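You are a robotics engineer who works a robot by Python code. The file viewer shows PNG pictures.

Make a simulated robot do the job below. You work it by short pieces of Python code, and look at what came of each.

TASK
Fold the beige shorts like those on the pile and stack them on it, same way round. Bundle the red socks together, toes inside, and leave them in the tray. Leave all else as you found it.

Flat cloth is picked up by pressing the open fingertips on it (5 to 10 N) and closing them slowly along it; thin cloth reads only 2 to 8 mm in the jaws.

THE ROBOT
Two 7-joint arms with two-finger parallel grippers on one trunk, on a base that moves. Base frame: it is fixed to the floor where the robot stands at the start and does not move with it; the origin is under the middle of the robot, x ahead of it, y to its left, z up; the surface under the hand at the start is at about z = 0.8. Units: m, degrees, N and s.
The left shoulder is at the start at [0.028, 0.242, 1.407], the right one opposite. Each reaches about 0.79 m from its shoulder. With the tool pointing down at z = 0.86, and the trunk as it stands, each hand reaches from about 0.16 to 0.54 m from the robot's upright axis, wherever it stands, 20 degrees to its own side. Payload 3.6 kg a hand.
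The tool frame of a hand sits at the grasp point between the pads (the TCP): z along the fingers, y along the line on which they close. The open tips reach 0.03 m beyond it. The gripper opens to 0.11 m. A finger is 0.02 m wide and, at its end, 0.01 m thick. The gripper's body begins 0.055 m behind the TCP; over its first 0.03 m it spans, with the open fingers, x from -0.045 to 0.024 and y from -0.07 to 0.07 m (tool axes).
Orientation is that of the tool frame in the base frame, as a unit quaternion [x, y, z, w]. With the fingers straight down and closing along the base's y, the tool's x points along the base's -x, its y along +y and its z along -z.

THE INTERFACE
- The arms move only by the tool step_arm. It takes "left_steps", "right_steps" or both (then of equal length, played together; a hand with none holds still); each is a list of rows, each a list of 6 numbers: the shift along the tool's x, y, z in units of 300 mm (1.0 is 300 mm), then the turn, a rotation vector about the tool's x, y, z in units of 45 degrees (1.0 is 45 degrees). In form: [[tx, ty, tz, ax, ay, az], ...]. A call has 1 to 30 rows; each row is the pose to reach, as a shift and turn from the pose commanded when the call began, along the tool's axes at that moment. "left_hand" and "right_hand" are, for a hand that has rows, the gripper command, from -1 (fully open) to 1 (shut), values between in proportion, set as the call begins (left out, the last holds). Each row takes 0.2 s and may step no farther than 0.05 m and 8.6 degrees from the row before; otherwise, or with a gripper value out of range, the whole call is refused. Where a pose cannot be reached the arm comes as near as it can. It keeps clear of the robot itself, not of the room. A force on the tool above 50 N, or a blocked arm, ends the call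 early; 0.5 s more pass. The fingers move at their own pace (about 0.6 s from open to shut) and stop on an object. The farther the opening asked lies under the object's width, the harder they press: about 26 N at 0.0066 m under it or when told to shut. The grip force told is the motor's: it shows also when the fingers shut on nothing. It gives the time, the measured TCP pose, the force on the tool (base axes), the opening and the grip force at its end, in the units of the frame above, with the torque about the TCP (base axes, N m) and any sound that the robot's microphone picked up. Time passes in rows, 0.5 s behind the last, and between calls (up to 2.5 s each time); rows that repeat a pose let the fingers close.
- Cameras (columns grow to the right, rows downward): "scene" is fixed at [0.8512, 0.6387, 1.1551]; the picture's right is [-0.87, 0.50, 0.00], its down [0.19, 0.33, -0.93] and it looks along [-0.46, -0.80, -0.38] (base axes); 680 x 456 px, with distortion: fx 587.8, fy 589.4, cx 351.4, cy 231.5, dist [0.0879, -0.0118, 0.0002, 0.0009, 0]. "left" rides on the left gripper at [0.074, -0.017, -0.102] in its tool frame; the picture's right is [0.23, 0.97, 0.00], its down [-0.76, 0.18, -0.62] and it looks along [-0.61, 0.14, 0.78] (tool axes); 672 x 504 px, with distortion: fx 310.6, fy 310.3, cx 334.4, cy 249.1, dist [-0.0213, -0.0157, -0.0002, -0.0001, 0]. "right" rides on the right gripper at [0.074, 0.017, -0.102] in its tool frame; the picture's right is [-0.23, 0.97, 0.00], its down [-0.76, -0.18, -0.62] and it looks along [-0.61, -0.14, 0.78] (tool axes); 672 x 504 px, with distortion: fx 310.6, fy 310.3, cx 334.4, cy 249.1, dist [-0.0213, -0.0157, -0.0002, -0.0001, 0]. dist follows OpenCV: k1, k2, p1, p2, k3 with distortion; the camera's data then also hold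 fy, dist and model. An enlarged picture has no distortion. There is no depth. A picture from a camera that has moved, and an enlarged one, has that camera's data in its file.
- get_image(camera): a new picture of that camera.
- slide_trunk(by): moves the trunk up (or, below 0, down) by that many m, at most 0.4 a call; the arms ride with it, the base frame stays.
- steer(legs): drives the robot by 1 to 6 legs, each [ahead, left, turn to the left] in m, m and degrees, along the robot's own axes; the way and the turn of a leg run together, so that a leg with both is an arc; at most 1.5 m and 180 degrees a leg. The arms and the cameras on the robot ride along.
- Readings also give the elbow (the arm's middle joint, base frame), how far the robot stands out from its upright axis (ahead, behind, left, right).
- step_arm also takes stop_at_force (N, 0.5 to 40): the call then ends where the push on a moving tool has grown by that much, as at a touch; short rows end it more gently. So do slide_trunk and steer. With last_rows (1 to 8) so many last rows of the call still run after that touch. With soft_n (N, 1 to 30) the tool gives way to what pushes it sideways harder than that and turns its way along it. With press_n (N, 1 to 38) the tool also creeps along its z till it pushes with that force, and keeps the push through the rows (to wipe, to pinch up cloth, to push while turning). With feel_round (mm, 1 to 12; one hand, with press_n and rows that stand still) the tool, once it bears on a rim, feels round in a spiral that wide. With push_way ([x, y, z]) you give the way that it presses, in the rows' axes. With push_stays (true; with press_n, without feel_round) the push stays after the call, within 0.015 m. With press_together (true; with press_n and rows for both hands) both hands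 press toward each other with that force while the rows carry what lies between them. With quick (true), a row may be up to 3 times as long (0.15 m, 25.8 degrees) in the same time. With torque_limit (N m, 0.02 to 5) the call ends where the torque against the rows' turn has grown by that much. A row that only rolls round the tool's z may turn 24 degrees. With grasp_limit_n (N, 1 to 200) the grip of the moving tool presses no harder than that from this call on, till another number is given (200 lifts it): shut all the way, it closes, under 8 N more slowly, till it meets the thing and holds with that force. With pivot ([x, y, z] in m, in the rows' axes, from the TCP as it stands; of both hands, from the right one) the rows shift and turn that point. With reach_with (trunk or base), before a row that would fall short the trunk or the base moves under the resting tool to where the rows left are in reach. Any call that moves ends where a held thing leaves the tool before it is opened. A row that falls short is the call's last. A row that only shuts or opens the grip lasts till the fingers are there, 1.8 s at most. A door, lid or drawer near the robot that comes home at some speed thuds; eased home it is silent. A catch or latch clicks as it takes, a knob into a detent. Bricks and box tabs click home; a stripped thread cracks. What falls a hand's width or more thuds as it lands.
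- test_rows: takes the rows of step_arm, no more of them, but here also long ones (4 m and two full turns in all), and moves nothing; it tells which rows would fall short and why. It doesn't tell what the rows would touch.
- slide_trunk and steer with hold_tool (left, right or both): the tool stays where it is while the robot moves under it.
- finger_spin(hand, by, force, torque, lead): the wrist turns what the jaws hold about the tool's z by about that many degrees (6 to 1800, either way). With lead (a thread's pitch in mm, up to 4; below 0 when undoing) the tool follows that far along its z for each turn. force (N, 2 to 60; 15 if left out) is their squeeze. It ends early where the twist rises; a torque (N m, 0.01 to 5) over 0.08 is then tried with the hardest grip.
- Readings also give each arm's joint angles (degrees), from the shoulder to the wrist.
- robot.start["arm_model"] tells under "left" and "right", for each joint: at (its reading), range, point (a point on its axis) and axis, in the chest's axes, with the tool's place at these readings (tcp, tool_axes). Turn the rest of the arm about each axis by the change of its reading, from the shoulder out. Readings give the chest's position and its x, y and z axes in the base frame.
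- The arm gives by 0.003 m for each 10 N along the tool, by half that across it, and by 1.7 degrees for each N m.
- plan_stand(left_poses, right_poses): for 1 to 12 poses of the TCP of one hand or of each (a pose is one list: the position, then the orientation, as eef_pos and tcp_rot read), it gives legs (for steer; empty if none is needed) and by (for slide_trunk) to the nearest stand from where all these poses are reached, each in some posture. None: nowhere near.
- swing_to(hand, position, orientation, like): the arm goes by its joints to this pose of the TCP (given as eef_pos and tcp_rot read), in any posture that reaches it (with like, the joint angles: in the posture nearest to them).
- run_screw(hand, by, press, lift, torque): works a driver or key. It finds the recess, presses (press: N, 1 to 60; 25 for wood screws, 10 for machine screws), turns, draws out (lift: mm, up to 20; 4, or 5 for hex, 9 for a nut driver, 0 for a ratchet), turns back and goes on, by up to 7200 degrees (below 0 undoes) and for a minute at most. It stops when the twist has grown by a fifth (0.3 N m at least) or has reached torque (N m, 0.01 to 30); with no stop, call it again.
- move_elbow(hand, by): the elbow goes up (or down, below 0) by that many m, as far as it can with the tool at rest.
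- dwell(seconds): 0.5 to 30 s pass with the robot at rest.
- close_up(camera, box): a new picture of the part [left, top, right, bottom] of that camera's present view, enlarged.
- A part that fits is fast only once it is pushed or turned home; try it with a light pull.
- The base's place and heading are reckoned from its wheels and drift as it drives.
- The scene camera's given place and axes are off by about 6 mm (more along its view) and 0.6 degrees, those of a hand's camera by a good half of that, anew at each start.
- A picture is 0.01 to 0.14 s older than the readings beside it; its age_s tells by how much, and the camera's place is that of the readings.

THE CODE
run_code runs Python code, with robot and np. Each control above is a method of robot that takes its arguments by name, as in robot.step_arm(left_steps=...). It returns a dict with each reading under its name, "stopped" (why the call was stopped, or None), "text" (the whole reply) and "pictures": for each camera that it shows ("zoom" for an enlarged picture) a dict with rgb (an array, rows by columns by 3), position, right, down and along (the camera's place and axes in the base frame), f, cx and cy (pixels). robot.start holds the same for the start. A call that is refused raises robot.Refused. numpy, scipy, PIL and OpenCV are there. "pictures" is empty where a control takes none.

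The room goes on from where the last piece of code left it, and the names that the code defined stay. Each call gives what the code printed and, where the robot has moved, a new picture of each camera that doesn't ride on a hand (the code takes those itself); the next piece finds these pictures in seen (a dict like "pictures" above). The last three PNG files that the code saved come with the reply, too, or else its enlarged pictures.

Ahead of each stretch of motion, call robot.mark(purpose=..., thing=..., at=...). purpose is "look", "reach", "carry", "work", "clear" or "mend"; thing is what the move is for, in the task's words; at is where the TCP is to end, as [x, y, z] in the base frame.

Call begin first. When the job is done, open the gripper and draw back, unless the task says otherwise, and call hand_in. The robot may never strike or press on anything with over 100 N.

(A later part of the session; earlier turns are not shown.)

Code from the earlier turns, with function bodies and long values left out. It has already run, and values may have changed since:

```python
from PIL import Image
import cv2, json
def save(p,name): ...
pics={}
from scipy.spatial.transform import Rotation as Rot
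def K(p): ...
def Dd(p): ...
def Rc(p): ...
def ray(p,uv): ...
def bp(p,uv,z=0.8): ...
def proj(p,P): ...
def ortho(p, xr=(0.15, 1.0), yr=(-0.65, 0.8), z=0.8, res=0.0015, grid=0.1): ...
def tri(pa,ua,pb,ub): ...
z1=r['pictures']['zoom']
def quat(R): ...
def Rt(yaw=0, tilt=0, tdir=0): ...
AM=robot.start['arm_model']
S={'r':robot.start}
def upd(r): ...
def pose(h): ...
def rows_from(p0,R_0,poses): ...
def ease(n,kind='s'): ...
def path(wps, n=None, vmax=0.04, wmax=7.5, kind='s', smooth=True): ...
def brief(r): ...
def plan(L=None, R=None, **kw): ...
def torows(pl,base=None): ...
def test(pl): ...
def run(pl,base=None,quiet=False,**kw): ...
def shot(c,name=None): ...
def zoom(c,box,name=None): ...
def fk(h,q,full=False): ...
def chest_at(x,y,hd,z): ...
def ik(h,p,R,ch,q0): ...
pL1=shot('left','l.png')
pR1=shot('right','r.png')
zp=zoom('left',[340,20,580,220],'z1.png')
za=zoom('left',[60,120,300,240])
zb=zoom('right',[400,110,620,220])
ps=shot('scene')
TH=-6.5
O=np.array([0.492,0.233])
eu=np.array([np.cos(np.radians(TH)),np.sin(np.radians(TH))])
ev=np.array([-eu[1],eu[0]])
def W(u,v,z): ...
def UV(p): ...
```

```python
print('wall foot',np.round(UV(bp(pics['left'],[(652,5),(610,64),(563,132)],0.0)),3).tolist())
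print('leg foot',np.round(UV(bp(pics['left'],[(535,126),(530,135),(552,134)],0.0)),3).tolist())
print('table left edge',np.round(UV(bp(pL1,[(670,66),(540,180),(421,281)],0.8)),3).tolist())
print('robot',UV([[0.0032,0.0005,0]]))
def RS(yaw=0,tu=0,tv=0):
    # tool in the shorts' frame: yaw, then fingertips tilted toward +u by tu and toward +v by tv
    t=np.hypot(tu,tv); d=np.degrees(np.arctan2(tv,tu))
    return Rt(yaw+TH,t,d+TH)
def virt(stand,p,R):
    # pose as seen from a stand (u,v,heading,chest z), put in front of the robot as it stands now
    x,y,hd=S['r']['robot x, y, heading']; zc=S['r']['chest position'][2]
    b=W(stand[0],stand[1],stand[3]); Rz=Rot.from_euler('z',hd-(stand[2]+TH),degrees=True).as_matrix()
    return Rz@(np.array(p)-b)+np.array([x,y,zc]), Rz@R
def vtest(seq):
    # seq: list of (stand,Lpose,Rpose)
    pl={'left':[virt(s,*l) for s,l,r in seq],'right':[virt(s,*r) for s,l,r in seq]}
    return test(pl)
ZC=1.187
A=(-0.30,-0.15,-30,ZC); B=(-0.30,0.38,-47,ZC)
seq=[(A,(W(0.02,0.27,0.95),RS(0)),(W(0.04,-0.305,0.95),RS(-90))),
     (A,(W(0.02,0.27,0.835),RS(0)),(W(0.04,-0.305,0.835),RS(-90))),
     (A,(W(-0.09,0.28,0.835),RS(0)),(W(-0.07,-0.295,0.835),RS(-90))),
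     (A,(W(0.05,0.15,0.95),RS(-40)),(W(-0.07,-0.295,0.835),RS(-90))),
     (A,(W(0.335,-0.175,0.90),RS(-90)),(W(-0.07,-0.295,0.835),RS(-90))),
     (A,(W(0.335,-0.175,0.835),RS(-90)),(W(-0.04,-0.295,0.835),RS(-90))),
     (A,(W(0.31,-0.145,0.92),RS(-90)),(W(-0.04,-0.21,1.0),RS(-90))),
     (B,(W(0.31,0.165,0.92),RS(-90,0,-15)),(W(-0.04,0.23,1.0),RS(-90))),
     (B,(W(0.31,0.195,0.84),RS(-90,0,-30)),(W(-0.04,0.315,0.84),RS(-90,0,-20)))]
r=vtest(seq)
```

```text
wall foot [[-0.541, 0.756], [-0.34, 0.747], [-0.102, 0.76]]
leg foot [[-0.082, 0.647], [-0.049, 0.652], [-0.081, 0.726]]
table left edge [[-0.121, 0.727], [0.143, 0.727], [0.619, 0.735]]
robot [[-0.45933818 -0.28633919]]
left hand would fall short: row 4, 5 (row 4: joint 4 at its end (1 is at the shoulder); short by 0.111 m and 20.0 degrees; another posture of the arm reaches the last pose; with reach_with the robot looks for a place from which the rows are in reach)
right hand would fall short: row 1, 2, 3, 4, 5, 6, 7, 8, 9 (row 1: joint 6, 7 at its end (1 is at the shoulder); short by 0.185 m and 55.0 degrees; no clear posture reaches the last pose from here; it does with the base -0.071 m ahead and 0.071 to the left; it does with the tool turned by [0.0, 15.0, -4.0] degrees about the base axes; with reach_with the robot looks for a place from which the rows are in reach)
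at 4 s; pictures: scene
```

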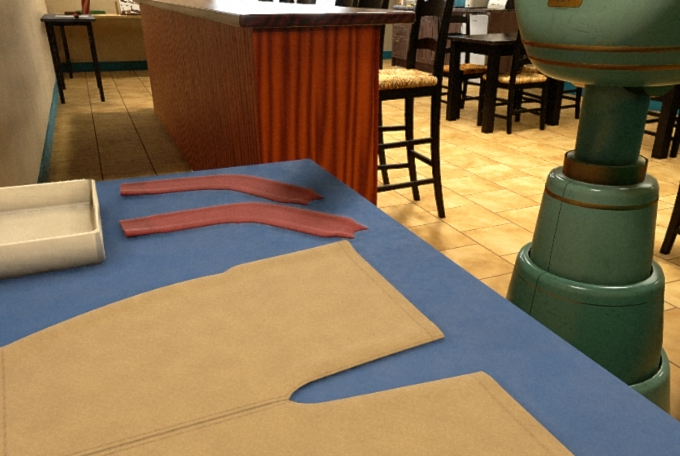

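```python
import time
def rod(a,t):
    Kx=np.array([[0,-a[2],a[1]],[a[2],0,-a[0]],[-a[1],a[0],0]])
    return np.eye(3)+np.sin(t)*Kx+(1-np.cos(t))*Kx@Kx
AX={h:np.array(AM[h]['axis'])/np.linalg.norm(AM[h]['axis'],axis=1,keepdims=True) for h in AM}
PT={h:np.array(AM[h]['point']) for h in AM}; Q0={h:np.array(AM[h]['at']) for h in AM}
LIM={h:np.array(AM[h]['range']) for h in AM}
def fkj(h,q):
    Rr=np.eye(3); t=np.zeros(3); pts=[]; ax=[]
    for i in range(7):
        pt=PT[h][i]; pts.append(Rr@pt+t); ax.append(Rr@AX[h][i])
        Ri=rod(AX[h][i],np.radians(q[i]-Q0[h][i])); t=Rr@(pt-Ri@pt)+t; Rr=Rr@Ri
    p=Rr@np.array(AM[h]['tcp'])+t; Rm=Rr@np.array(AM[h]['tool_axes']).T
    pts=np.array(pts); ax=np.array(ax)
    J=np.r_[np.cross(ax,p-pts).T,ax.T*0.2]
    return p,Rm,pts,J
def ik2(h,p,R,stand,q,iters=80):
    b=W(stand[0],stand[1],stand[3]); cp,cR=chest_at(b[0],b[1],stand[2]+TH,stand[3])
    pl=cR.T@(np.array(p)-cp); Rl=cR.T@R; q=np.array(q,float)
    lo,hi=LIM[h].T; mid=(lo+hi)/2; half=(hi-lo)/2
    for it in range(iters):
        a,bm,pts,J=fkj(h,q)
        e=np.r_[pl-a,Rot.from_matrix(Rl@bm.T).as_rotvec()*0.2]
        n=np.linalg.norm(e); e2=e*min(1,0.04/max(n,1e-9))
        Ji=J.T@np.linalg.inv(J@J.T+1e-4*np.eye(6))
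        x=(q-mid)/half; g=-x**7*0.25*(1 if it<iters-10 else 0); g[3]=min(g[3],0)
        q=np.clip(q+np.degrees(Ji@e2+(np.eye(7)-Ji@J)@g),lo,hi)
    a,bm,pts,J=fkj(h,q)
    return q,np.linalg.norm(pl-a),np.degrees(Rot.from_matrix(Rl@bm.T).magnitude()),(cR@pts[3]+cp),np.linalg.norm(pts[5]-pts[1])
def chain(seq):
    q={h:S['r'][h+'_joint angles'] for h in AM}
    for i,(s,l,r) in enumerate(seq):
        o=f'{i+1}'
        for h,w in (('left',l),('right',r)):
            if w is None: continue
            q[h],ep,er,el,dw=ik2(h,w[0],w[1],s,q[h])
            o+=f' | {h[0]} {np.round(q[h]).astype(int).tolist()} e{ep*1000:.0f}/{er:.0f} d{dw:.2f} el{np.round(np.r_[UV(el)[0],el[2]],2).tolist()}'
        print(o)
ZC=1.2
A=(-0.31,-0.13,-33,ZC); B=(-0.31,0.38,-47,ZC)
seq=[(A,(W(0.02,0.27,0.92),RS(-30)),(W(0.04,-0.305,0.92),RS(90))),
     (A,(W(0.02,0.27,0.835),RS(0)),(W(0.04,-0.305,0.835),RS(90))),
     (A,(W(-0.09,0.28,0.835),RS(0)),(W(-0.07,-0.295,0.835),RS(90))),
     (A,(W(0.15,0.2,0.90),RS(-40)),(W(-0.07,-0.295,0.835),RS(90))),
     (A,(W(0.335,-0.175,0.88),RS(-90)),(W(-0.07,-0.295,0.835),RS(90))),
     (A,(W(0.335,-0.175,0.835),RS(-90)),(W(-0.04,-0.295,0.835),RS(90))),
     (A,(W(0.31,-0.145,0.92),RS(-90)),(W(-0.04,-0.22,0.98),RS(90))),
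     (B,(W(0.31,0.165,0.92),RS(-104,0,0)),(W(-0.04,0.23,0.98),RS(76))),
     (B,(W(0.31,0.195,0.84),RS(-90,0,-30)),(W(-0.04,0.315,0.84),RS(90,0,-20)))]
chain(seq)
t0=time.time(); r=vtest(seq); print(time.time()-t0)
```

```text
1 | l [-55, 25, 69, 134, 114, -136, 34] e0/0 d0.29 el[-0.26, 0.31, 1.04] | r [48, -5, -55, 88, 150, 158, 54] e0/0 d0.47 el[-0.2, -0.43, 1.0]
2 | l [-45, 16, 58, 126, 92, -127, 48] e0/0 d0.33 el[-0.27, 0.26, 0.99] | r [31, -13, -42, 81, 134, 144, 46] e0/0 d0.49 el[-0.23, -0.36, 0.95]
3 | l [-48, -7, 69, 134, 89, -127, 28] e0/0 d0.29 el[-0.36, 0.17, 0.99] | r [28, 7, -59, 109, 144, 154, 60] e0/0 d0.40 el[-0.3, -0.44, 0.93]
4 | l [-41, 52, 45, 119, 107, -123, 36] e0/0 d0.36 el[-0.11, 0.33, 1.06] | r [28, 7, -59, 109, 144, 154, 60] e0/0 d0.40 el[-0.3, -0.44, 0.93]
5 | l [63, 29, -54, 54, 94, -111, -4] e0/0 d0.56 el[0.13, 0.03, 1.08] | r [28, 7, -59, 109, 144, 154, 60] e0/0 d0.40 el[-0.3, -0.44, 0.93]
6 | l [61, 27, -58, 47, 91, -101, -11] e0/0 d0.57 el[0.12, 0.02, 1.07] | r [28, 2, -55, 102, 141, 153, 56] e0/0 d0.42 el[-0.28, -0.42, 0.93]
7 | l [70, 43, -71, 73, 109, -109, 5] e0/0 d0.52 el[0.14, 0.09, 1.12] | r [59, -5, -70, 107, 164, 164, 80] e13/4 d0.40 el[-0.17, -0.45, 1.04]
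8 | l [74, 30, -70, 51, 106, -108, -4] e0/0 d0.57 el[0.17, 0.42, 1.12] | r [59, -9, -68, 100, 164, 164, 76] e2/1 d0.43 el[-0.24, 0.06, 1.05]
9 | l [48, 45, -52, 70, 95, -67, -14] e0/0 d0.53 el[0.16, 0.53, 1.05] | r [40, -23, -88, 79, 139, 155, 69] e6/1 d0.50 el[-0.24, 0.17, 0.99]
right hand would fall short: row 7, 8, 9 (row 7: joint 5, 6 at its end (1 is at the shoulder); short by 0.022 m and 0.0 degrees; no clear posture reaches the last pose from here; it does with the base -0.071 m ahead and 0.071 to the left; it does with the tool turned by [10.0, -10.0, 5.0] degrees about the base axes; with reach_with the robot looks for a place from which the rows are in reach)
0.3513216972351074
at 4 s; pictures: scene
```

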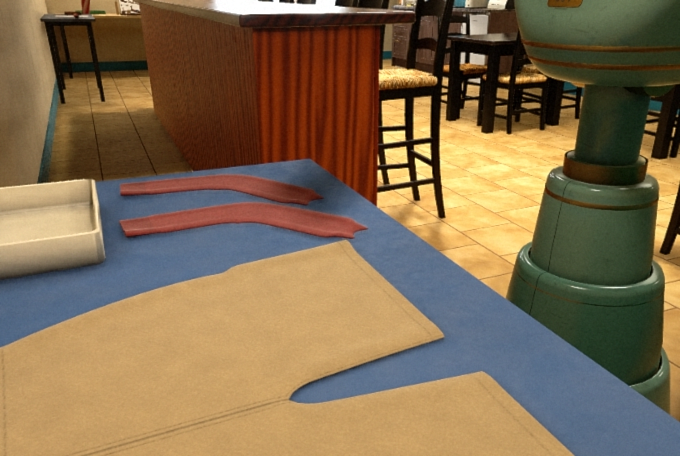

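```python
rng=np.random.default_rng(0)
def enum(h,p,R,stand,n=30):
    out=[]
    lo,hi=LIM[h].T
    for k in range(n):
        q,ep,er,el,dw=ik2(h,p,R,stand,rng.uniform(lo*0.7,hi*0.7),iters=120)
        if ep<0.002 and er<1:
            m=np.min(np.minimum(q-lo,hi-q))
            if not any(np.abs(q-o[1]).max()<25 for o in out): out.append((m,q,el))
    for m,q,el in sorted(out,key=lambda o:-o[0])[:6]: print('  ',round(m),np.round(q).astype(int).tolist(),np.round(np.r_[UV(el)[0],el[2]],2).tolist())
for nm,s,p,R in [('pick',A,W(0.04,-0.305,0.835),RS(90)),('lift',A,W(-0.04,-0.22,0.98),RS(90)),('lift t',A,W(-0.04,-0.22,0.98),RS(90,10,-15)),('place',B,W(-0.04,0.315,0.84),RS(90,0,-20)),('place0',B,W(-0.04,0.315,0.84),RS(90,0,0))]:
    print(nm); enum('right',p,R,s)
```

```text
pick
   26 [60, 3, -83, 81, 94, -109, -12] [-0.19, -0.48, 1.04]
   24 [79, 1, -108, 81, -123, 83, 116] [-0.15, -0.49, 1.13]
   10 [31, -13, -42, 81, 134, 144, 46] [-0.23, -0.36, 0.95]
lift
   23 [91, 0, -95, 107, 120, -103, 17] [-0.14, -0.49, 1.19]
   22 [94, -1, -97, 107, -120, 99, 135] [-0.14, -0.49, 1.21]
lift t
   14 [98, -9, -101, 110, 116, -110, 32] [-0.13, -0.45, 1.23]
   14 [100, -9, -103, 110, -131, 106, 143] [-0.13, -0.44, 1.24]
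place
place0
   8 [58, -15, -95, 87, 94, -112, 2] [-0.22, 0.09, 1.04]
   5 [73, -18, -108, 87, -134, 92, 125] [-0.2, 0.08, 1.1]
   4 [26, -19, -68, 87, 138, 148, 59] [-0.29, 0.19, 0.95]
at 4 s; pictures: none, as the robot has not moved
```

```python
def stand_now():
    x,y,hd=S['r']['robot x, y, heading']; uv=UV([[x,y,0]])[0]
    return (uv[0],uv[1],hd-TH,S['r']['chest position'][2])
def leg_to(s):
    x,y,hd=S['r']['robot x, y, heading']; b=W(s[0],s[1],0)
    a=np.radians(hd); d=np.array([[np.cos(a),np.sin(a)],[-np.sin(a),np.cos(a)]])@(b[:2]-[x,y])
    th=np.radians(s[2]+TH-hd)
    if abs(th)>1e-4:
        V=np.array([[np.sin(th),-(1-np.cos(th))],[1-np.cos(th),np.sin(th)]])/th; d=np.linalg.solve(V,d)
    return [float(d[0]),float(d[1]),float(np.degrees(th))]
A=(-0.305,-0.115,-30,1.19)
robot.mark(purpose='reach',thing='the hems of the beige shorts',at=W(0.04,-0.305,0.93).tolist())
r=upd(robot.slide_trunk(by=-0.218)); brief(r)
lg=leg_to(A); print(lg)
r=upd(robot.steer(legs=[lg])); brief(r); print(stand_now(), r['text'][-300:])
pL2=shot('left','l.png'); pR2=shot('right','r.png')
```

```text
{'clock': 7.4, 'stopped': None, 'robot x, y, heading': [0.0032, 0.0005, 0.1], 'chest position': [0.0524, 0.0001, 1.1897]}
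left pos [0.4697, 0.4702, 1.0232] F [-0.3, 0.2, 0.8] w 0.11 g 0.1 q [50.9, 79.2, -33.0, 105.1, 111.2, -103.8, 53.4] el [0.14, 0.5452, 1.1489]
right pos [0.4697, -0.1399, 1.0233] F [0.4, -0.2, 0.6] w 0.11 g 0.1 q [64.7, 27.7, -47.7, 120.6, 156.4, 164.6, 170.1] el [0.3209, -0.368, 1.0451]
[0.11838868042065635, 0.20250253580403052, -36.6]
{'clock': 9.6, 'stopped': None, 'robot x, y, heading': [0.1663, 0.1481, -36.9], 'chest position': [0.2119, 0.1179, 1.1899]}
left pos [0.8275, 0.2446, 1.0226] F [-0.1, -0.1, 0.0] w 0.11 g 0.0 q [50.9, 79.1, -33.1, 105.1, 111.2, -103.8, 53.4] el [0.6091, 0.5021, 1.1491]
right pos [0.4626, -0.244, 1.0222] F [0.1, -0.1, 0.4] w 0.11 g 0.0 q [64.5, 27.6, -47.6, 120.5, 156.4, 164.5, 170.0] el [0.2068, -0.3371, 1.0439]
(np.float64(-0.3139954005449692), np.float64(-0.1212245372711495), -30.4, 1.1899) 
right_elbow: [0.2068, -0.3371, 1.0439]
trunk travel left (down, up): [-0.303, 0.46]
robot x, y, heading: [0.1663, 0.1481, -36.9]
stands out: [0.5, 0.32, 0.61, 0.44]
chest position: [0.2119, 0.1179, 1.1899]
chest axes: [[0.7924, -0.5925, -0.1447], [0.5989, 0.8009, 0.0002], [0.1158, -0.0868, 0.9895]]
at 10 s; pictures: scene, l.png, r.png
```

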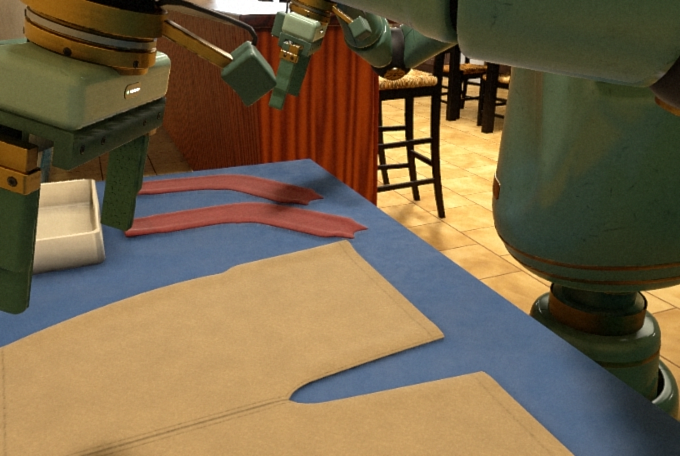

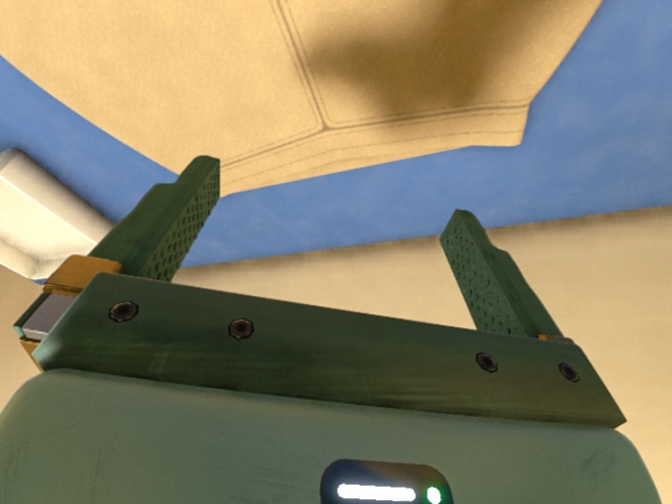

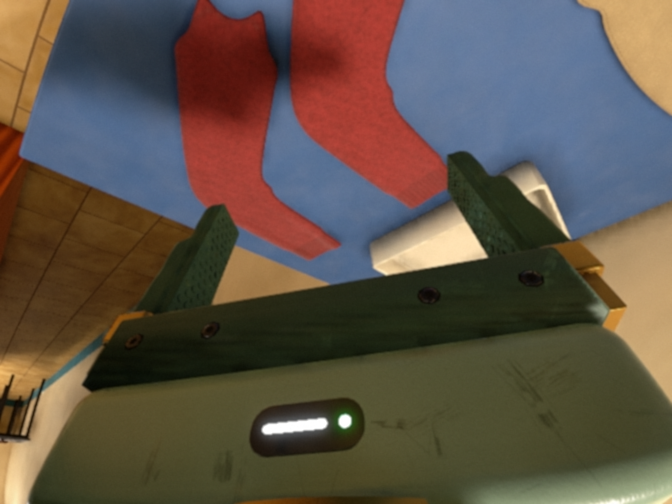

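```python
print(np.round(UV(bp(pL2,[(522,145),(530,103),(327,128)],0.805)),3).tolist(),'expect (0.494,0.199),(0.441,0.2),(0.42,0.001)')
def chest_rel():
    r=S['r']; x,y,hd=r['robot x, y, heading']; Rz=Rot.from_euler('z',hd,degrees=True).as_matrix()
    return Rz.T@(np.array(r['chest position'])-[x,y,0]), Rz.T@np.array(r['chest axes']).T
print(chest_rel())
def chest_at(x,y,hd,z):
    Rz=Rot.from_euler('z',hd,degrees=True).as_matrix(); c,Rr=chest_rel()
    pit=np.degrees(np.arctan2(Rr[0,2],Rr[2,2]))
    dz=c[2]-z
    off=c[0]+dz*0.22; pit=pit+dz*32
    return np.array([x,y,z])+Rz@np.array([off,0,0]), Rz@Rot.from_euler('y',pit,degrees=True).as_matrix()
A=stand_now(); B=(-0.33,0.35,-44,A[3])
def chain(seq,q=None):
    q=dict(q or {})
    for h in AM: q.setdefault(h,S['r'][h+'_joint angles'])
    for i,(s,l,r) in enumerate(seq):
        o=f'{i+1}'
        for h,w in (('left',l),('right',r)):
            if w is None: continue
            q[h],ep,er,el,dw=ik2(h,w[0],w[1],s,q[h])
            o+=f' | {h[0]} {np.round(q[h]).astype(int).tolist()} e{ep*1000:.0f}/{er:.0f} d{dw:.2f} el{np.round(np.r_[UV(el)[0],el[2]],2).tolist()}'
        print(o)
seq=[(A,(W(0.03,0.28,0.92),RS(-10)),(W(0.04,-0.305,0.93),RS(90))),
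     (A,(W(0.03,0.28,0.835),RS(0)),(W(0.04,-0.305,0.835),RS(90))),
     (A,(W(-0.08,0.29,0.835),RS(0)),(W(-0.07,-0.295,0.835),RS(90))),
     (A,(W(0.15,0.2,0.90),RS(-40)),(W(-0.07,-0.295,0.835),RS(90))),
     (A,(W(0.335,-0.175,0.88),RS(-90)),(W(-0.07,-0.295,0.835),RS(90))),
     (A,(W(0.335,-0.175,0.835),RS(-90)),(W(-0.04,-0.295,0.835),RS(90))),
     (A,(W(0.31,-0.145,0.90),RS(-90)),(W(-0.04,-0.22,0.98),RS(90))),
     (B,(W(0.31,0.155,0.90),RS(-104,0,0)),(W(-0.04,0.19,0.98),RS(76))),
     (B,(W(0.31,0.195,0.84),RS(-90,0,-30)),(W(-0.04,0.315,0.84),RS(90,0,-15)))]
chain(seq,{'right':[60,3,-83,81,94,-109,-12]})
```

```text
[[0.488, 0.197], [0.439, 0.197], [0.415, -0.001]] expect (0.494,0.199),(0.441,0.2),(0.42,0.001)
(array([0.05459831, 0.00322869, 1.1899    ]), array([[ 9.89419107e-01, -1.94541650e-03,  1.44719959e-01],
       [ 1.95982639e-03,  1.00005912e+00,  1.16033736e-04],
       [-1.44700000e-01,  2.00000000e-04,  9.89500000e-01]]))
1 | l [33, 137, -93, 134, 101, -26, 20] e0/0 d0.29 el[-0.09, 0.3, 1.37] | r [90, 10, -94, 102, 114, -105, 5] e0/0 d0.42 el[-0.12, -0.55, 1.14]
2 | l [24, 119, -95, 126, 59, -16, 68] e0/0 d0.32 el[-0.01, 0.32, 1.31] | r [74, 9, -93, 95, 98, -103, -1] e0/0 d0.45 el[-0.14, -0.53, 1.06]
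3 | l [39, 124, -126, 133, 5, -17, 105] e0/0 d0.29 el[-0.07, 0.33, 1.31] | r [73, 18, -100, 120, 94, -107, 18] e0/0 d0.35 el[-0.17, -0.56, 1.05]
4 | l [-23, 141, -48, 125, 6, 8, 102] e0/0 d0.33 el[0.1, 0.17, 1.37] | r [72, 18, -100, 120, 94, -107, 18] e0/0 d0.35 el[-0.17, -0.56, 1.05]
5 | l [-66, 147, 41, 70, -78, 64, 130] e51/6 d0.53 el[0.18, 0.05, 1.24] | r [72, 18, -100, 120, 94, -107, 18] e0/0 d0.35 el[-0.17, -0.56, 1.05]
6 | l [-66, 147, 37, 68, -73, 57, 131] e96/11 d0.53 el[0.18, 0.05, 1.24] | r [73, 16, -98, 114, 95, -105, 13] e0/0 d0.38 el[-0.16, -0.56, 1.05]
7 | l [-63, 146, 39, 83, -82, 63, 136] e0/0 d0.49 el[0.18, 0.06, 1.25] | r [102, 1, -96, 117, 121, -100, 27] e0/0 d0.36 el[-0.09, -0.5, 1.2]
8 | l [-66, 147, 41, 67, -78, 68, 124] e35/4 d0.53 el[0.19, 0.4, 1.24] | r [100, -3, -94, 105, 122, -103, 21] e0/0 d0.41 el[-0.19, -0.06, 1.19]
9 | l [-66, 140, 21, 82, -8, 19, 97] e5/1 d0.49 el[0.2, 0.44, 1.23] | r [62, -23, -101, 81, 102, -135, 27] e51/5 d0.50 el[-0.18, 0.08, 1.02]
at 10 s; pictures: none, as the robot has not moved
```

```python
robot.mark(purpose='reach',thing='right hem corner of the beige shorts',at=W(0.04,-0.305,0.95).tolist())
try:
    r=upd(robot.swing_to(hand='right',position=W(0.04,-0.305,0.95).tolist(),orientation=quat(RS(90)),like=[90,10,-94,102,114,-105,5])); brief(r)
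except robot.Refused as e: print('refused',e)
seq=[(A,(W(0.12,0.24,0.95),RS(-10,8)),(W(0.04,-0.305,0.93),RS(90))),
     (A,(W(0.03,0.28,0.90),RS(0)),(W(0.04,-0.305,0.90),RS(90))),
     (A,(W(0.03,0.28,0.835),RS(0)),(W(0.04,-0.305,0.835),RS(90))),
     (A,(W(-0.08,0.29,0.835),RS(0)),(W(-0.07,-0.295,0.835),RS(90))),
     (A,(W(-0.05,0.28,0.88),RS(0)),(W(-0.07,-0.295,0.835),RS(90))),
     (A,(W(0.17,0.2,0.90),RS(-40)),(W(-0.07,-0.295,0.835),RS(90))),
     (A,(W(0.335,-0.175,0.88),RS(-90)),(W(-0.07,-0.295,0.835),RS(90))),
     (A,(W(0.335,-0.175,0.835),RS(-90)),(W(-0.04,-0.295,0.835),RS(90))),
     (A,(W(0.31,-0.145,0.90),RS(-90)),(W(-0.04,-0.18,1.0),RS(90)))]
B=(-0.34,0.36,-30,A[3])
seq+=[(B,(W(0.31,0.155,0.90),RS(-90,0,-10)),(W(-0.04,0.12,1.0),RS(90))),
     (B,(W(0.31,0.195,0.84),RS(-90,0,-30)),(W(-0.04,0.315,0.84),RS(90,0,-15)))]
r=vtest(seq)
pR3=shot('right','r.png')
```

```text
{'clock': 15.9, 'stopped': None, 'robot x, y, heading': [0.1659, 0.1479, -36.8], 'chest position': [0.2124, 0.1178, 1.1893]}
left pos [0.8276, 0.245, 1.0221] F [-0.4, 0.0, -0.1] w 0.11 g 0.0 q [50.9, 79.2, -33.0, 105.1, 111.2, -103.9, 53.4] el [0.6081, 0.5021, 1.149]
right pos [0.4977, -0.0745, 0.9499] F [-0.1, -0.1, 0.1] w 0.11 g 0.1 q [91.9, 10.9, -91.7, 103.6, 117.5, -107.7, 6.9] el [0.313, -0.297, 1.1512]
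every row is in reach
at 16 s; pictures: scene, r.png
```

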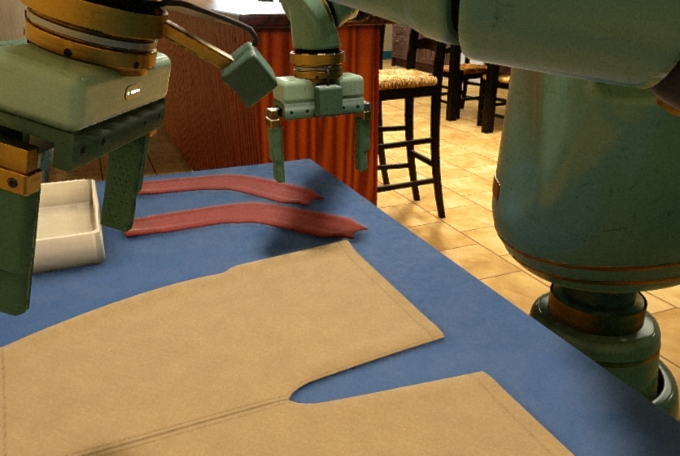

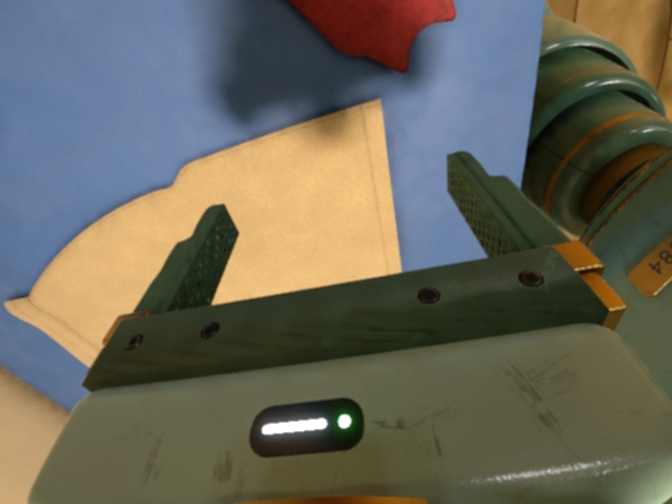

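```python
def orthoS(p,ur=(-0.15,0.55),vr=(-0.4,0.75),z=0.805,res=0.0012,grid=0.05,marks=()):
    us=np.arange(ur[1],ur[0],-res); vs=np.arange(vr[1],vr[0],-res)
    U,V=np.meshgrid(us,vs,indexing='ij')
    P=O+U.reshape(-1,1)*eu+V.reshape(-1,1)*ev
    uv=proj(p,np.c_[P,np.full(len(P),z)]).astype(np.float32)
    im=np.ascontiguousarray(cv2.remap(p['rgb'],uv[:,0].reshape(U.shape),uv[:,1].reshape(U.shape),cv2.INTER_LINEAR))
    ov=im.copy()
    gu=np.arange(np.ceil(ur[0]/grid)*grid,ur[1],grid); gv=np.arange(np.ceil(vr[0]/grid)*grid,vr[1],grid)
    for x in gu:
        r=int(round((ur[1]-x)/res)); cv2.line(ov,(0,r),(im.shape[1],r),(255,255,255),1)
    for y in gv:
        c=int(round((vr[1]-y)/res)); cv2.line(ov,(c,0),(c,im.shape[0]),(255,255,255),1)
    im=cv2.addWeighted(ov,0.3,im,0.7,0)
    for x in gu:
        r=int(round((ur[1]-x)/res)); cv2.putText(im,f'{x:.2f}',(2,r-2),0,0.38,(0,255,0),1)
    for y in gv:
        c=int(round((vr[1]-y)/res)); cv2.putText(im,f'{y:.2f}',(c+2,12),0,0.33,(0,255,0),1)
    for m in marks:
        cv2.drawMarker(im,(int(round((vr[1]-m[1])/res)),int(round((ur[1]-m[0])/res))),(255,0,255),cv2.MARKER_CROSS,10,1)
    return im
def osave(p,name,**kw): Image.fromarray(orthoS(p,**kw)).save(name)
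def uvp(p,px,z=0.805): return np.round(UV(bp(p,px,z)),4)
def cmd(w): return float(np.clip(1-2*w/0.11,-1,1))
def where():
    for h in ['left','right']:
        p,R=pose(h); print(h,'uvz',np.round(np.r_[UV(p)[0],p[2]],4))
print(uvp(pR3,[(381,99),(181,168),(400,270),(407,72),(4,302)]).tolist())
c=uvp(pR3,[(381,99),(181,168)]); 
robot.mark(purpose='reach',thing='both hem corners of the beige shorts',at=W(0.025,0.275,0.835).tolist())
pl=plan(L=[(W(0.12,0.25,0.95),RS(-10,6)),(W(0.025,0.275,0.89),RS(0))],R=[(W(0.04,-0.303,0.87),RS(90))])
t=test(pl)
if 'every row' in t['text']:
    r=run(pl,left_hand=cmd(0.06),right_hand=cmd(0.06)); where()
    pL4=shot('left','l.png'); pR4=shot('right','r.png')
```

```text
[[0.0021, -0.3174], [0.1748, -0.302], [0.0053, -0.143], [-0.0183, -0.3311], [0.4915, -0.1975]]
every row is in reach
{'clock': 19.8, 'stopped': None, 'robot x, y, heading': [0.1659, 0.1479, -36.8], 'chest position': [0.2122, 0.1179, 1.1891]}
left pos [0.5485, 0.504, 0.891] F [-0.2, -0.2, 0.2] w 0.0597 g 0.0 q [52.0, 133.7, -103.3, 134.0, 89.5, -39.7, 42.4] el [0.4069, 0.5798, 1.3231]
right pos [0.4973, -0.0721, 0.8695] F [-0.1, 0.0, 0.4] w 0.0605 g 0.1 q [81.6, 10.1, -95.1, 99.3, 104.4, -102.7, 2.4] el [0.3069, -0.287, 1.094]
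left err mm [0.5 0.6 1. ] deg 0.0
right err mm [-0.1  0.5 -0.5] deg 0.2
left uvz [0.0255 0.2757 0.891 ]
right uvz [ 0.0398 -0.3025  0.8695]
at 20 s; pictures: scene, l.png, r.png
```

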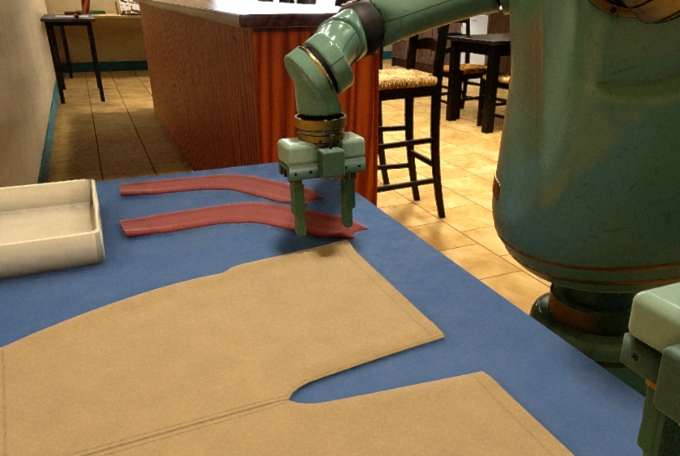

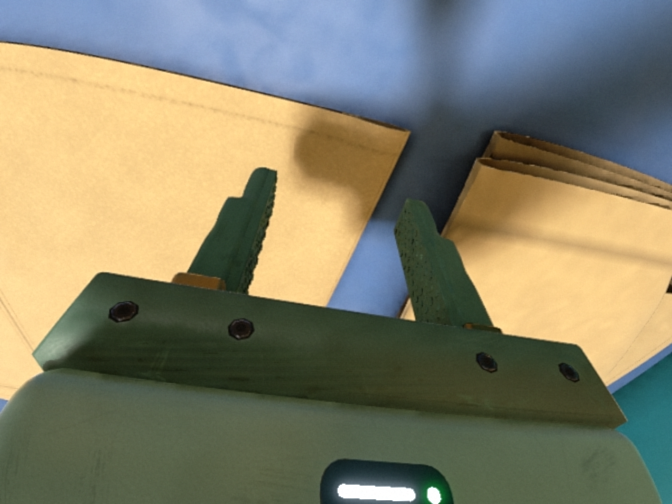

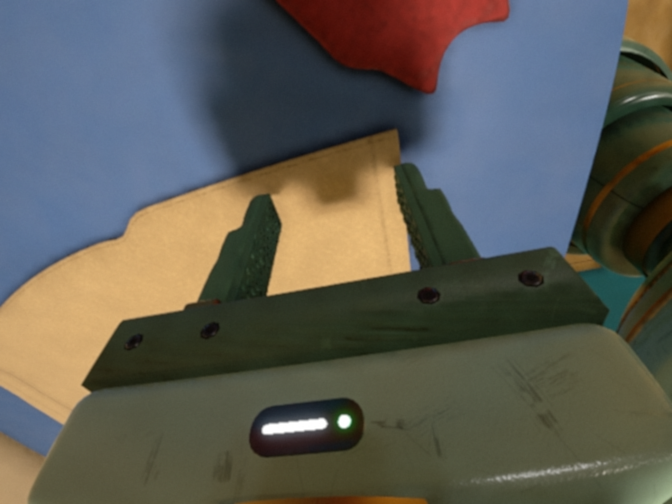

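```python
print('R',uvp(pR4,[(397,129),(250,172),(136,214),(432,93)]).tolist())
print('L',uvp(pL4,[(411,131),(370,217),(330,303),(0,42)]).tolist())
print('pile', uvp(pL4,[(476,158)],0.82).tolist(), uvp(pL4,[(496,131)],0.803).tolist())
P,e=tri(pR3,(381,99),pR4,(397,129)); print(UV(P),P[2],e)
P,e=tri(zp,(245,80),pL4,(476,158)); print(UV(P),P[2],e)
print('edge',uvp(pR4,[(627,5),(600,130),(572,245)],0.8).tolist())
```

```text
R [[0.0018, -0.318], [0.087, -0.3127], [0.1693, -0.3028], [-0.017, -0.3318]]
L [[-0.0016, 0.316], [0.0621, 0.3101], [0.1577, 0.3022], [-0.0022, 0.083]]
pile [[0.0003, 0.3539]] [[-0.0132, 0.3668]]
[[ 0.00150629 -0.31636079]] 0.8005817073078072 0.0004828646621350106
[[0.00697342 0.36762938]] 0.79502380817586 0.0009669598853964295
edge [[-0.1112, -0.3526], [-0.1104, -0.2919], [-0.1132, -0.2079]]
at 20 s; pictures: none, as the robot has not moved
```

```python
robot.mark(purpose='reach',thing='both hem corners of the beige shorts',at=W(0.043,-0.302,0.832).tolist())
pl=plan(L=[(W(0.02,0.27,0.842),RS(0))],R=[(W(0.043,-0.302,0.842),RS(90))],n=4)
r=run(pl,quiet=True)
still=lambda n:[[0,0,0,0,0,0]]*n
r=upd(robot.step_arm(left_steps=still(4),right_steps=still(4),press_n=5)); brief(r); where(); print(r['text'][:300])
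pL5=shot('left','l.png'); pR5=shot('right','r.png')
```

```text
{'clock': 22.6, 'stopped': None, 'robot x, y, heading': [0.1659, 0.1479, -36.8], 'chest position': [0.212, 0.1184, 1.1905]}
left pos [0.542, 0.4986, 0.8367] F [-0.1, -0.3, 0.4] w 0.0597 g 0.1 q [58.2, 124.4, -114.7, 130.1, 72.9, -37.1, 54.8] el [0.4339, 0.5941, 1.2779]
right pos [0.5004, -0.0718, 0.8357] F [0.3, -0.3, 1.5] w 0.0605 g 0.0 q [77.0, 9.5, -95.9, 95.4, 98.8, -99.5, -1.0] el [0.3021, -0.279, 1.0721]
left uvz [0.0196 0.2696 0.8367]
right uvz [ 0.0429 -0.3019  0.8357]
clock: 22.6
left_eef_pos: [0.542, 0.4986, 0.8367]
left_tcp_rot: [0.057, 0.998, 0.0, 0.0]
left_contact_force: [-0.1, -0.3, 0.4]
left_mean force: [-0.03, -0.03, 0.16]
left_wrist_torque: [0.03, -0.02, -0.01]
left_gripper_width: 0.0597
left_grip_force: 0.1
left_joint angles: [58.2, 124.4, -114.7, 130.1,
at 23 s; pictures: scene, l.png, r.png
```

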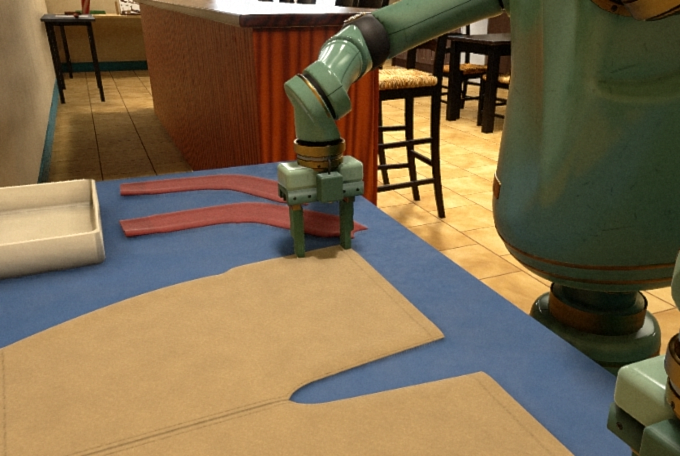

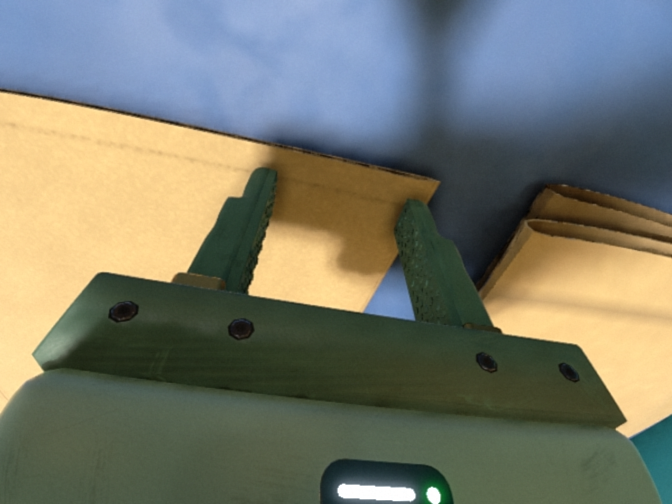

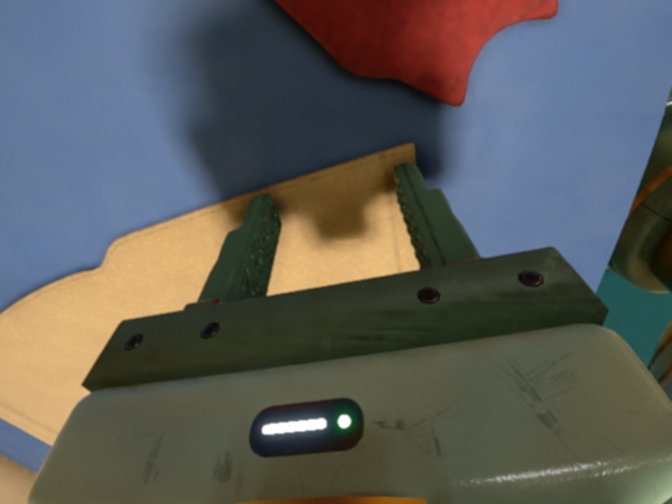

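```python
robot.mark(purpose='work',thing='slide the beige shorts nearer',at=W(-0.057,-0.294,0.833).tolist())
d=W(-0.10,0.008,0)-W(0,0,0)
pl={}
for h in ['left','right']:
    p,R=pose(h); pl[h]=[(p,R)]*4+[(p+d*s,R) for s in ease(12)]+[(p+d,R)]
r=run(pl,press_n=5); where()
pL6=shot('left','l.png'); pR6=shot('right','r.png')
```

```text
{'clock': 26.2, 'stopped': None, 'robot x, y, heading': [0.1659, 0.1479, -36.8], 'chest position': [0.2117, 0.1183, 1.1905]}
left pos [0.4437, 0.5169, 0.8323] F [2.1, -0.2, 4.7] w 0.0597 g 0.0 q [63.4, 135.5, -134.7, 135.4, 50.2, -30.2, 56.8] el [0.3649, 0.5961, 1.29]
right pos [0.4028, -0.0529, 0.8346] F [2.2, -0.3, 5.9] w 0.0605 g 0.0 q [76.6, 17.2, -102.5, 118.0, 93.5, -100.3, 15.7] el [0.2701, -0.3082, 1.0689]
left err mm [ 0.2 -1.  -4.4] deg 0.3
right err mm [ 0.9 -0.4 -1.1] deg 0.1
left uvz [-0.0801  0.2766  0.8323]
right uvz [-0.0563 -0.2942  0.8346]
at 26 s; pictures: scene, l.png, r.png
```

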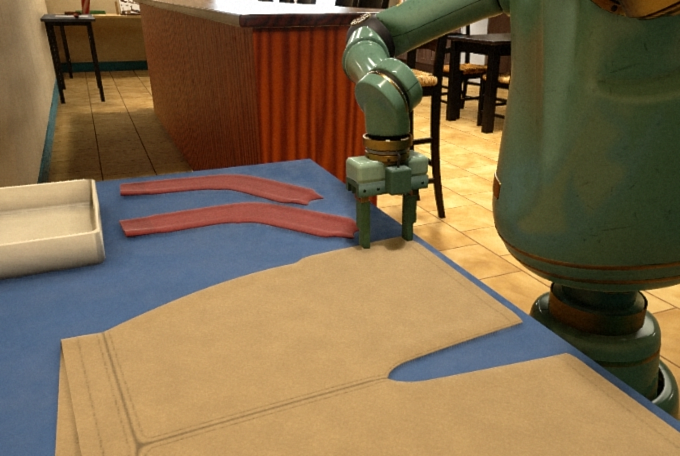

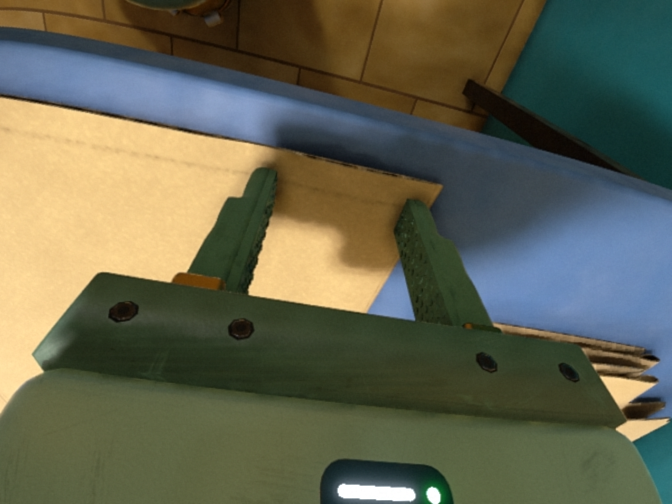

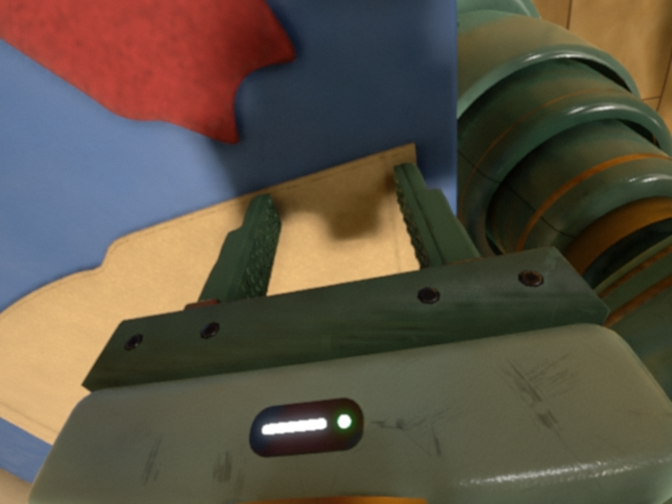

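```python
ps=seen['scene']
print(uvp(ps,[(61,339),(103,333),(138,446),(389,377),(522,321),(566,354)]).tolist())
print('L hem corner',uvp(pL6,[(443,185),(0,96)]).tolist())
robot.mark(purpose='reach',thing='right waistband corner of the beige shorts',at=W(0.345,-0.176,0.87).tolist())
pl=plan(L=[(W(-0.06,0.275,0.875),RS(0)),(W(0.19,0.19,0.91),RS(-40)),(W(0.345,-0.176,0.875),RS(-90))])
t=test(pl); print(len(pl['left']))
if 'every row' in t['text']:
    r=run(pl); where()
    pL7=shot('left','l.png')
```

```text
[[0.3795, -0.1877], [0.3388, -0.1822], [0.3185, 0.0148], [0.0872, 0.0153], [-0.0997, -0.0203], [-0.0992, 0.05]]
L hem corner [[-0.1023, 0.3219], [-0.1002, 0.1322]]
every row is in reach
24
{'clock': 31.5, 'stopped': None, 'robot x, y, heading': [0.1659, 0.1479, -36.8], 'chest position': [0.212, 0.1183, 1.1904]}
left pos [0.8137, 0.0186, 0.87] F [-0.2, -0.1, 0.1] w 0.0597 g 0.0 q [61.1, 24.5, -38.2, 63.7, 88.8, -125.5, 3.3] el [0.636, 0.244, 1.0301]
right pos [0.4026, -0.0528, 0.8346] F [0.7, -0.7, 5.9] w 0.0605 g 0.0 q [76.6, 17.2, -102.5, 118.0, 93.6, -100.4, 15.7] el [0.2701, -0.3082, 1.0689]
left err mm [-1.2 -0.5 -5. ] deg 0.5
left uvz [ 0.3439 -0.1766  0.87  ]
right uvz [-0.0565 -0.2941  0.8346]
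at 32 s; pictures: scene, l.png
```

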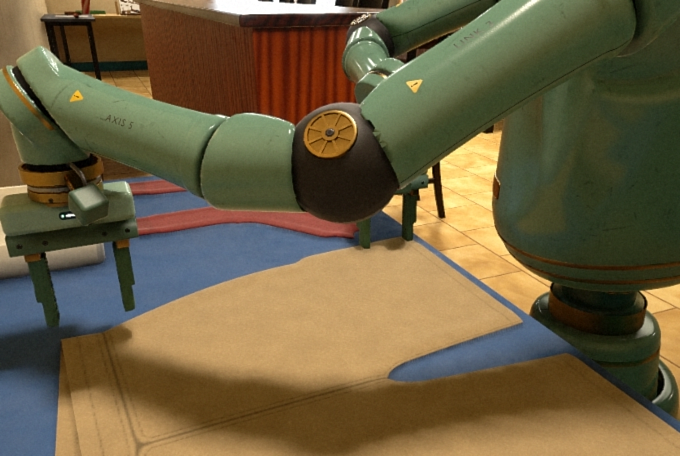

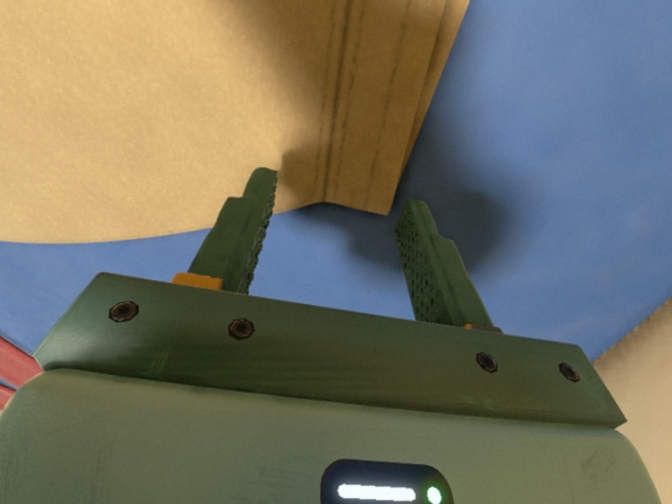

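```python
print(uvp(pL7,[(388,214),(324,202),(250,219),(100,242),(400,180),(468,3)]).tolist())
robot.mark(purpose='work',thing='pinch the right hem corner of the beige shorts',at=W(-0.035,-0.294,0.833).tolist())
p,R=pose('right'); d=W(0.02,0,0)-W(0,0,0)
pl={'right':[(p,R)]+[(p+d*s,R) for s in ease(7,'lin')]+[(p+d,R)]*4}
r=run(pl,press_n=6,right_hand=1,grasp_limit_n=6); where()
pR8=shot('right','r.png'); zoom('scene',[320,170,460,270],'z1.png')
```

```text
[[0.3823, -0.1969], [0.3414, -0.1976], [0.2978, -0.2203], [0.1972, -0.2626], [0.3816, -0.1732], [0.3815, -0.0879]]
{'clock': 38.0, 'stopped': None, 'robot x, y, heading': [0.1659, 0.1479, -36.8], 'chest position': [0.2118, 0.1182, 1.1903]}
left pos [0.8137, 0.019, 0.8701] F [-0.2, 0.1, 0.3] w 0.0597 g 0.0 q [60.9, 24.7, -38.2, 64.0, 88.7, -125.4, 3.3] el [0.6361, 0.2448, 1.0292]
right pos [0.4215, -0.0551, 0.8346] F [-1.3, -0.5, 4.4] w 0.0059 g 8.2 q [77.0, 15.7, -101.3, 113.8, 95.2, -99.7, 12.3] el [0.277, -0.3039, 1.0711]
right err mm [-1. -0.  0.] deg 0.3
left uvz [ 0.3439 -0.1762  0.8701]
right uvz [-0.0374 -0.2942  0.8346]
at 38 s; pictures: scene, r.png, z1.png
```

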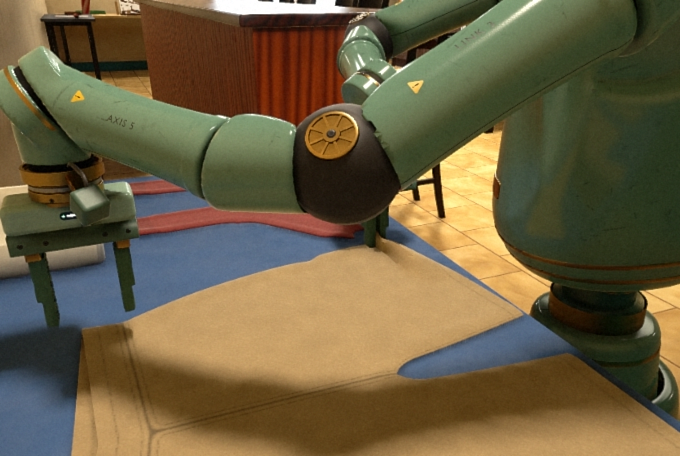

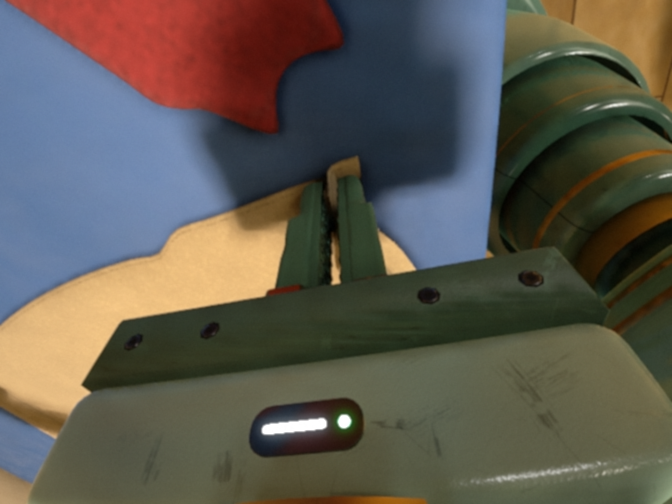

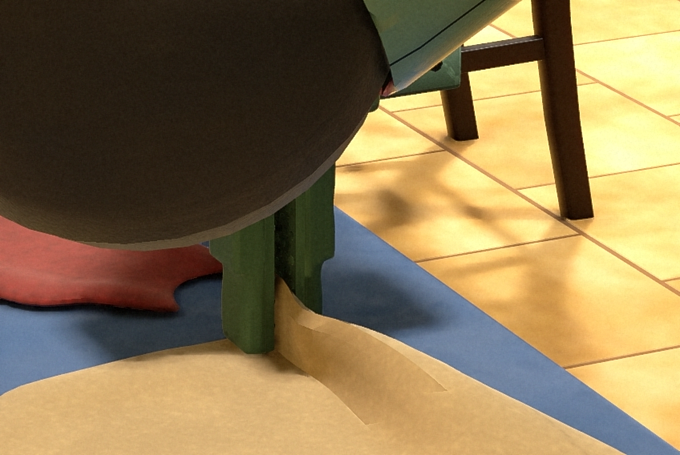

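```python
pL9=shot('left','l.png'); ps=shot('scene')
osave(pL9,'o1.png',ur=(0.15,0.45),vr=(-0.3,-0.05),res=0.0005,grid=0.02)
osave(ps,'o2.png',ur=(-0.15,0.45),vr=(-0.4,0.3),res=0.001)
```

```text
at 38 s; pictures: l.png, o1.png, o2.png
```

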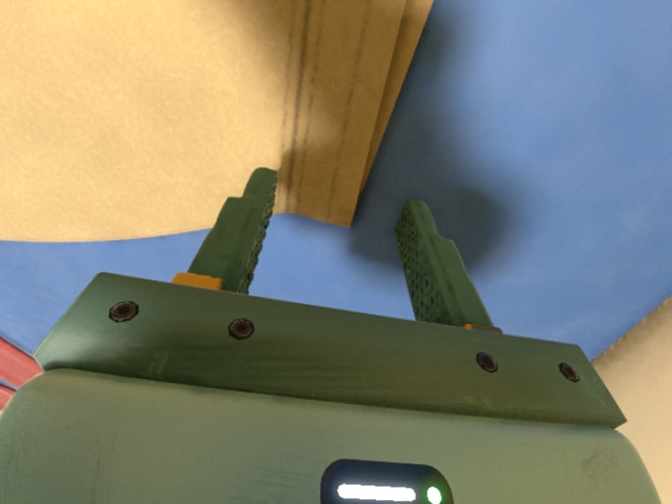

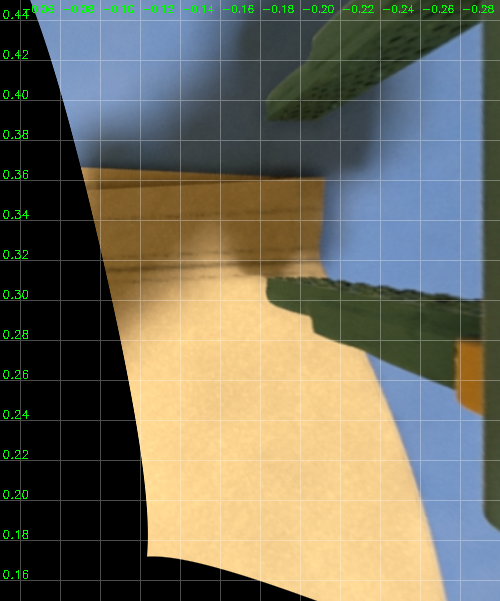

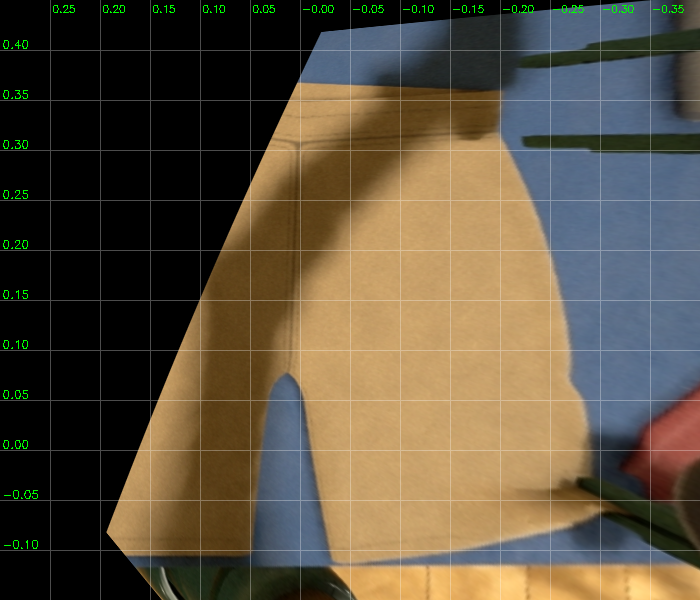

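```python
robot.mark(purpose='reach',thing='right waistband corner of the beige shorts',at=W(0.318,-0.197,0.833).tolist())
pl=plan(L=[(W(0.319,-0.196,0.852),RS(-90)),(W(0.318,-0.197,0.838),RS(-90))],n=4)
r=run(pl,quiet=True)
r=upd(robot.step_arm(left_steps=still(5),press_n=6)); print(r['left_contact_force']); where()
pL10=shot('left','l.png')
```

```text
[-1.2, 1.3, 5.8]
left uvz [ 0.3185 -0.1976  0.8348]
right uvz [-0.0376 -0.2942  0.8346]
at 41 s; pictures: scene, l.png
```

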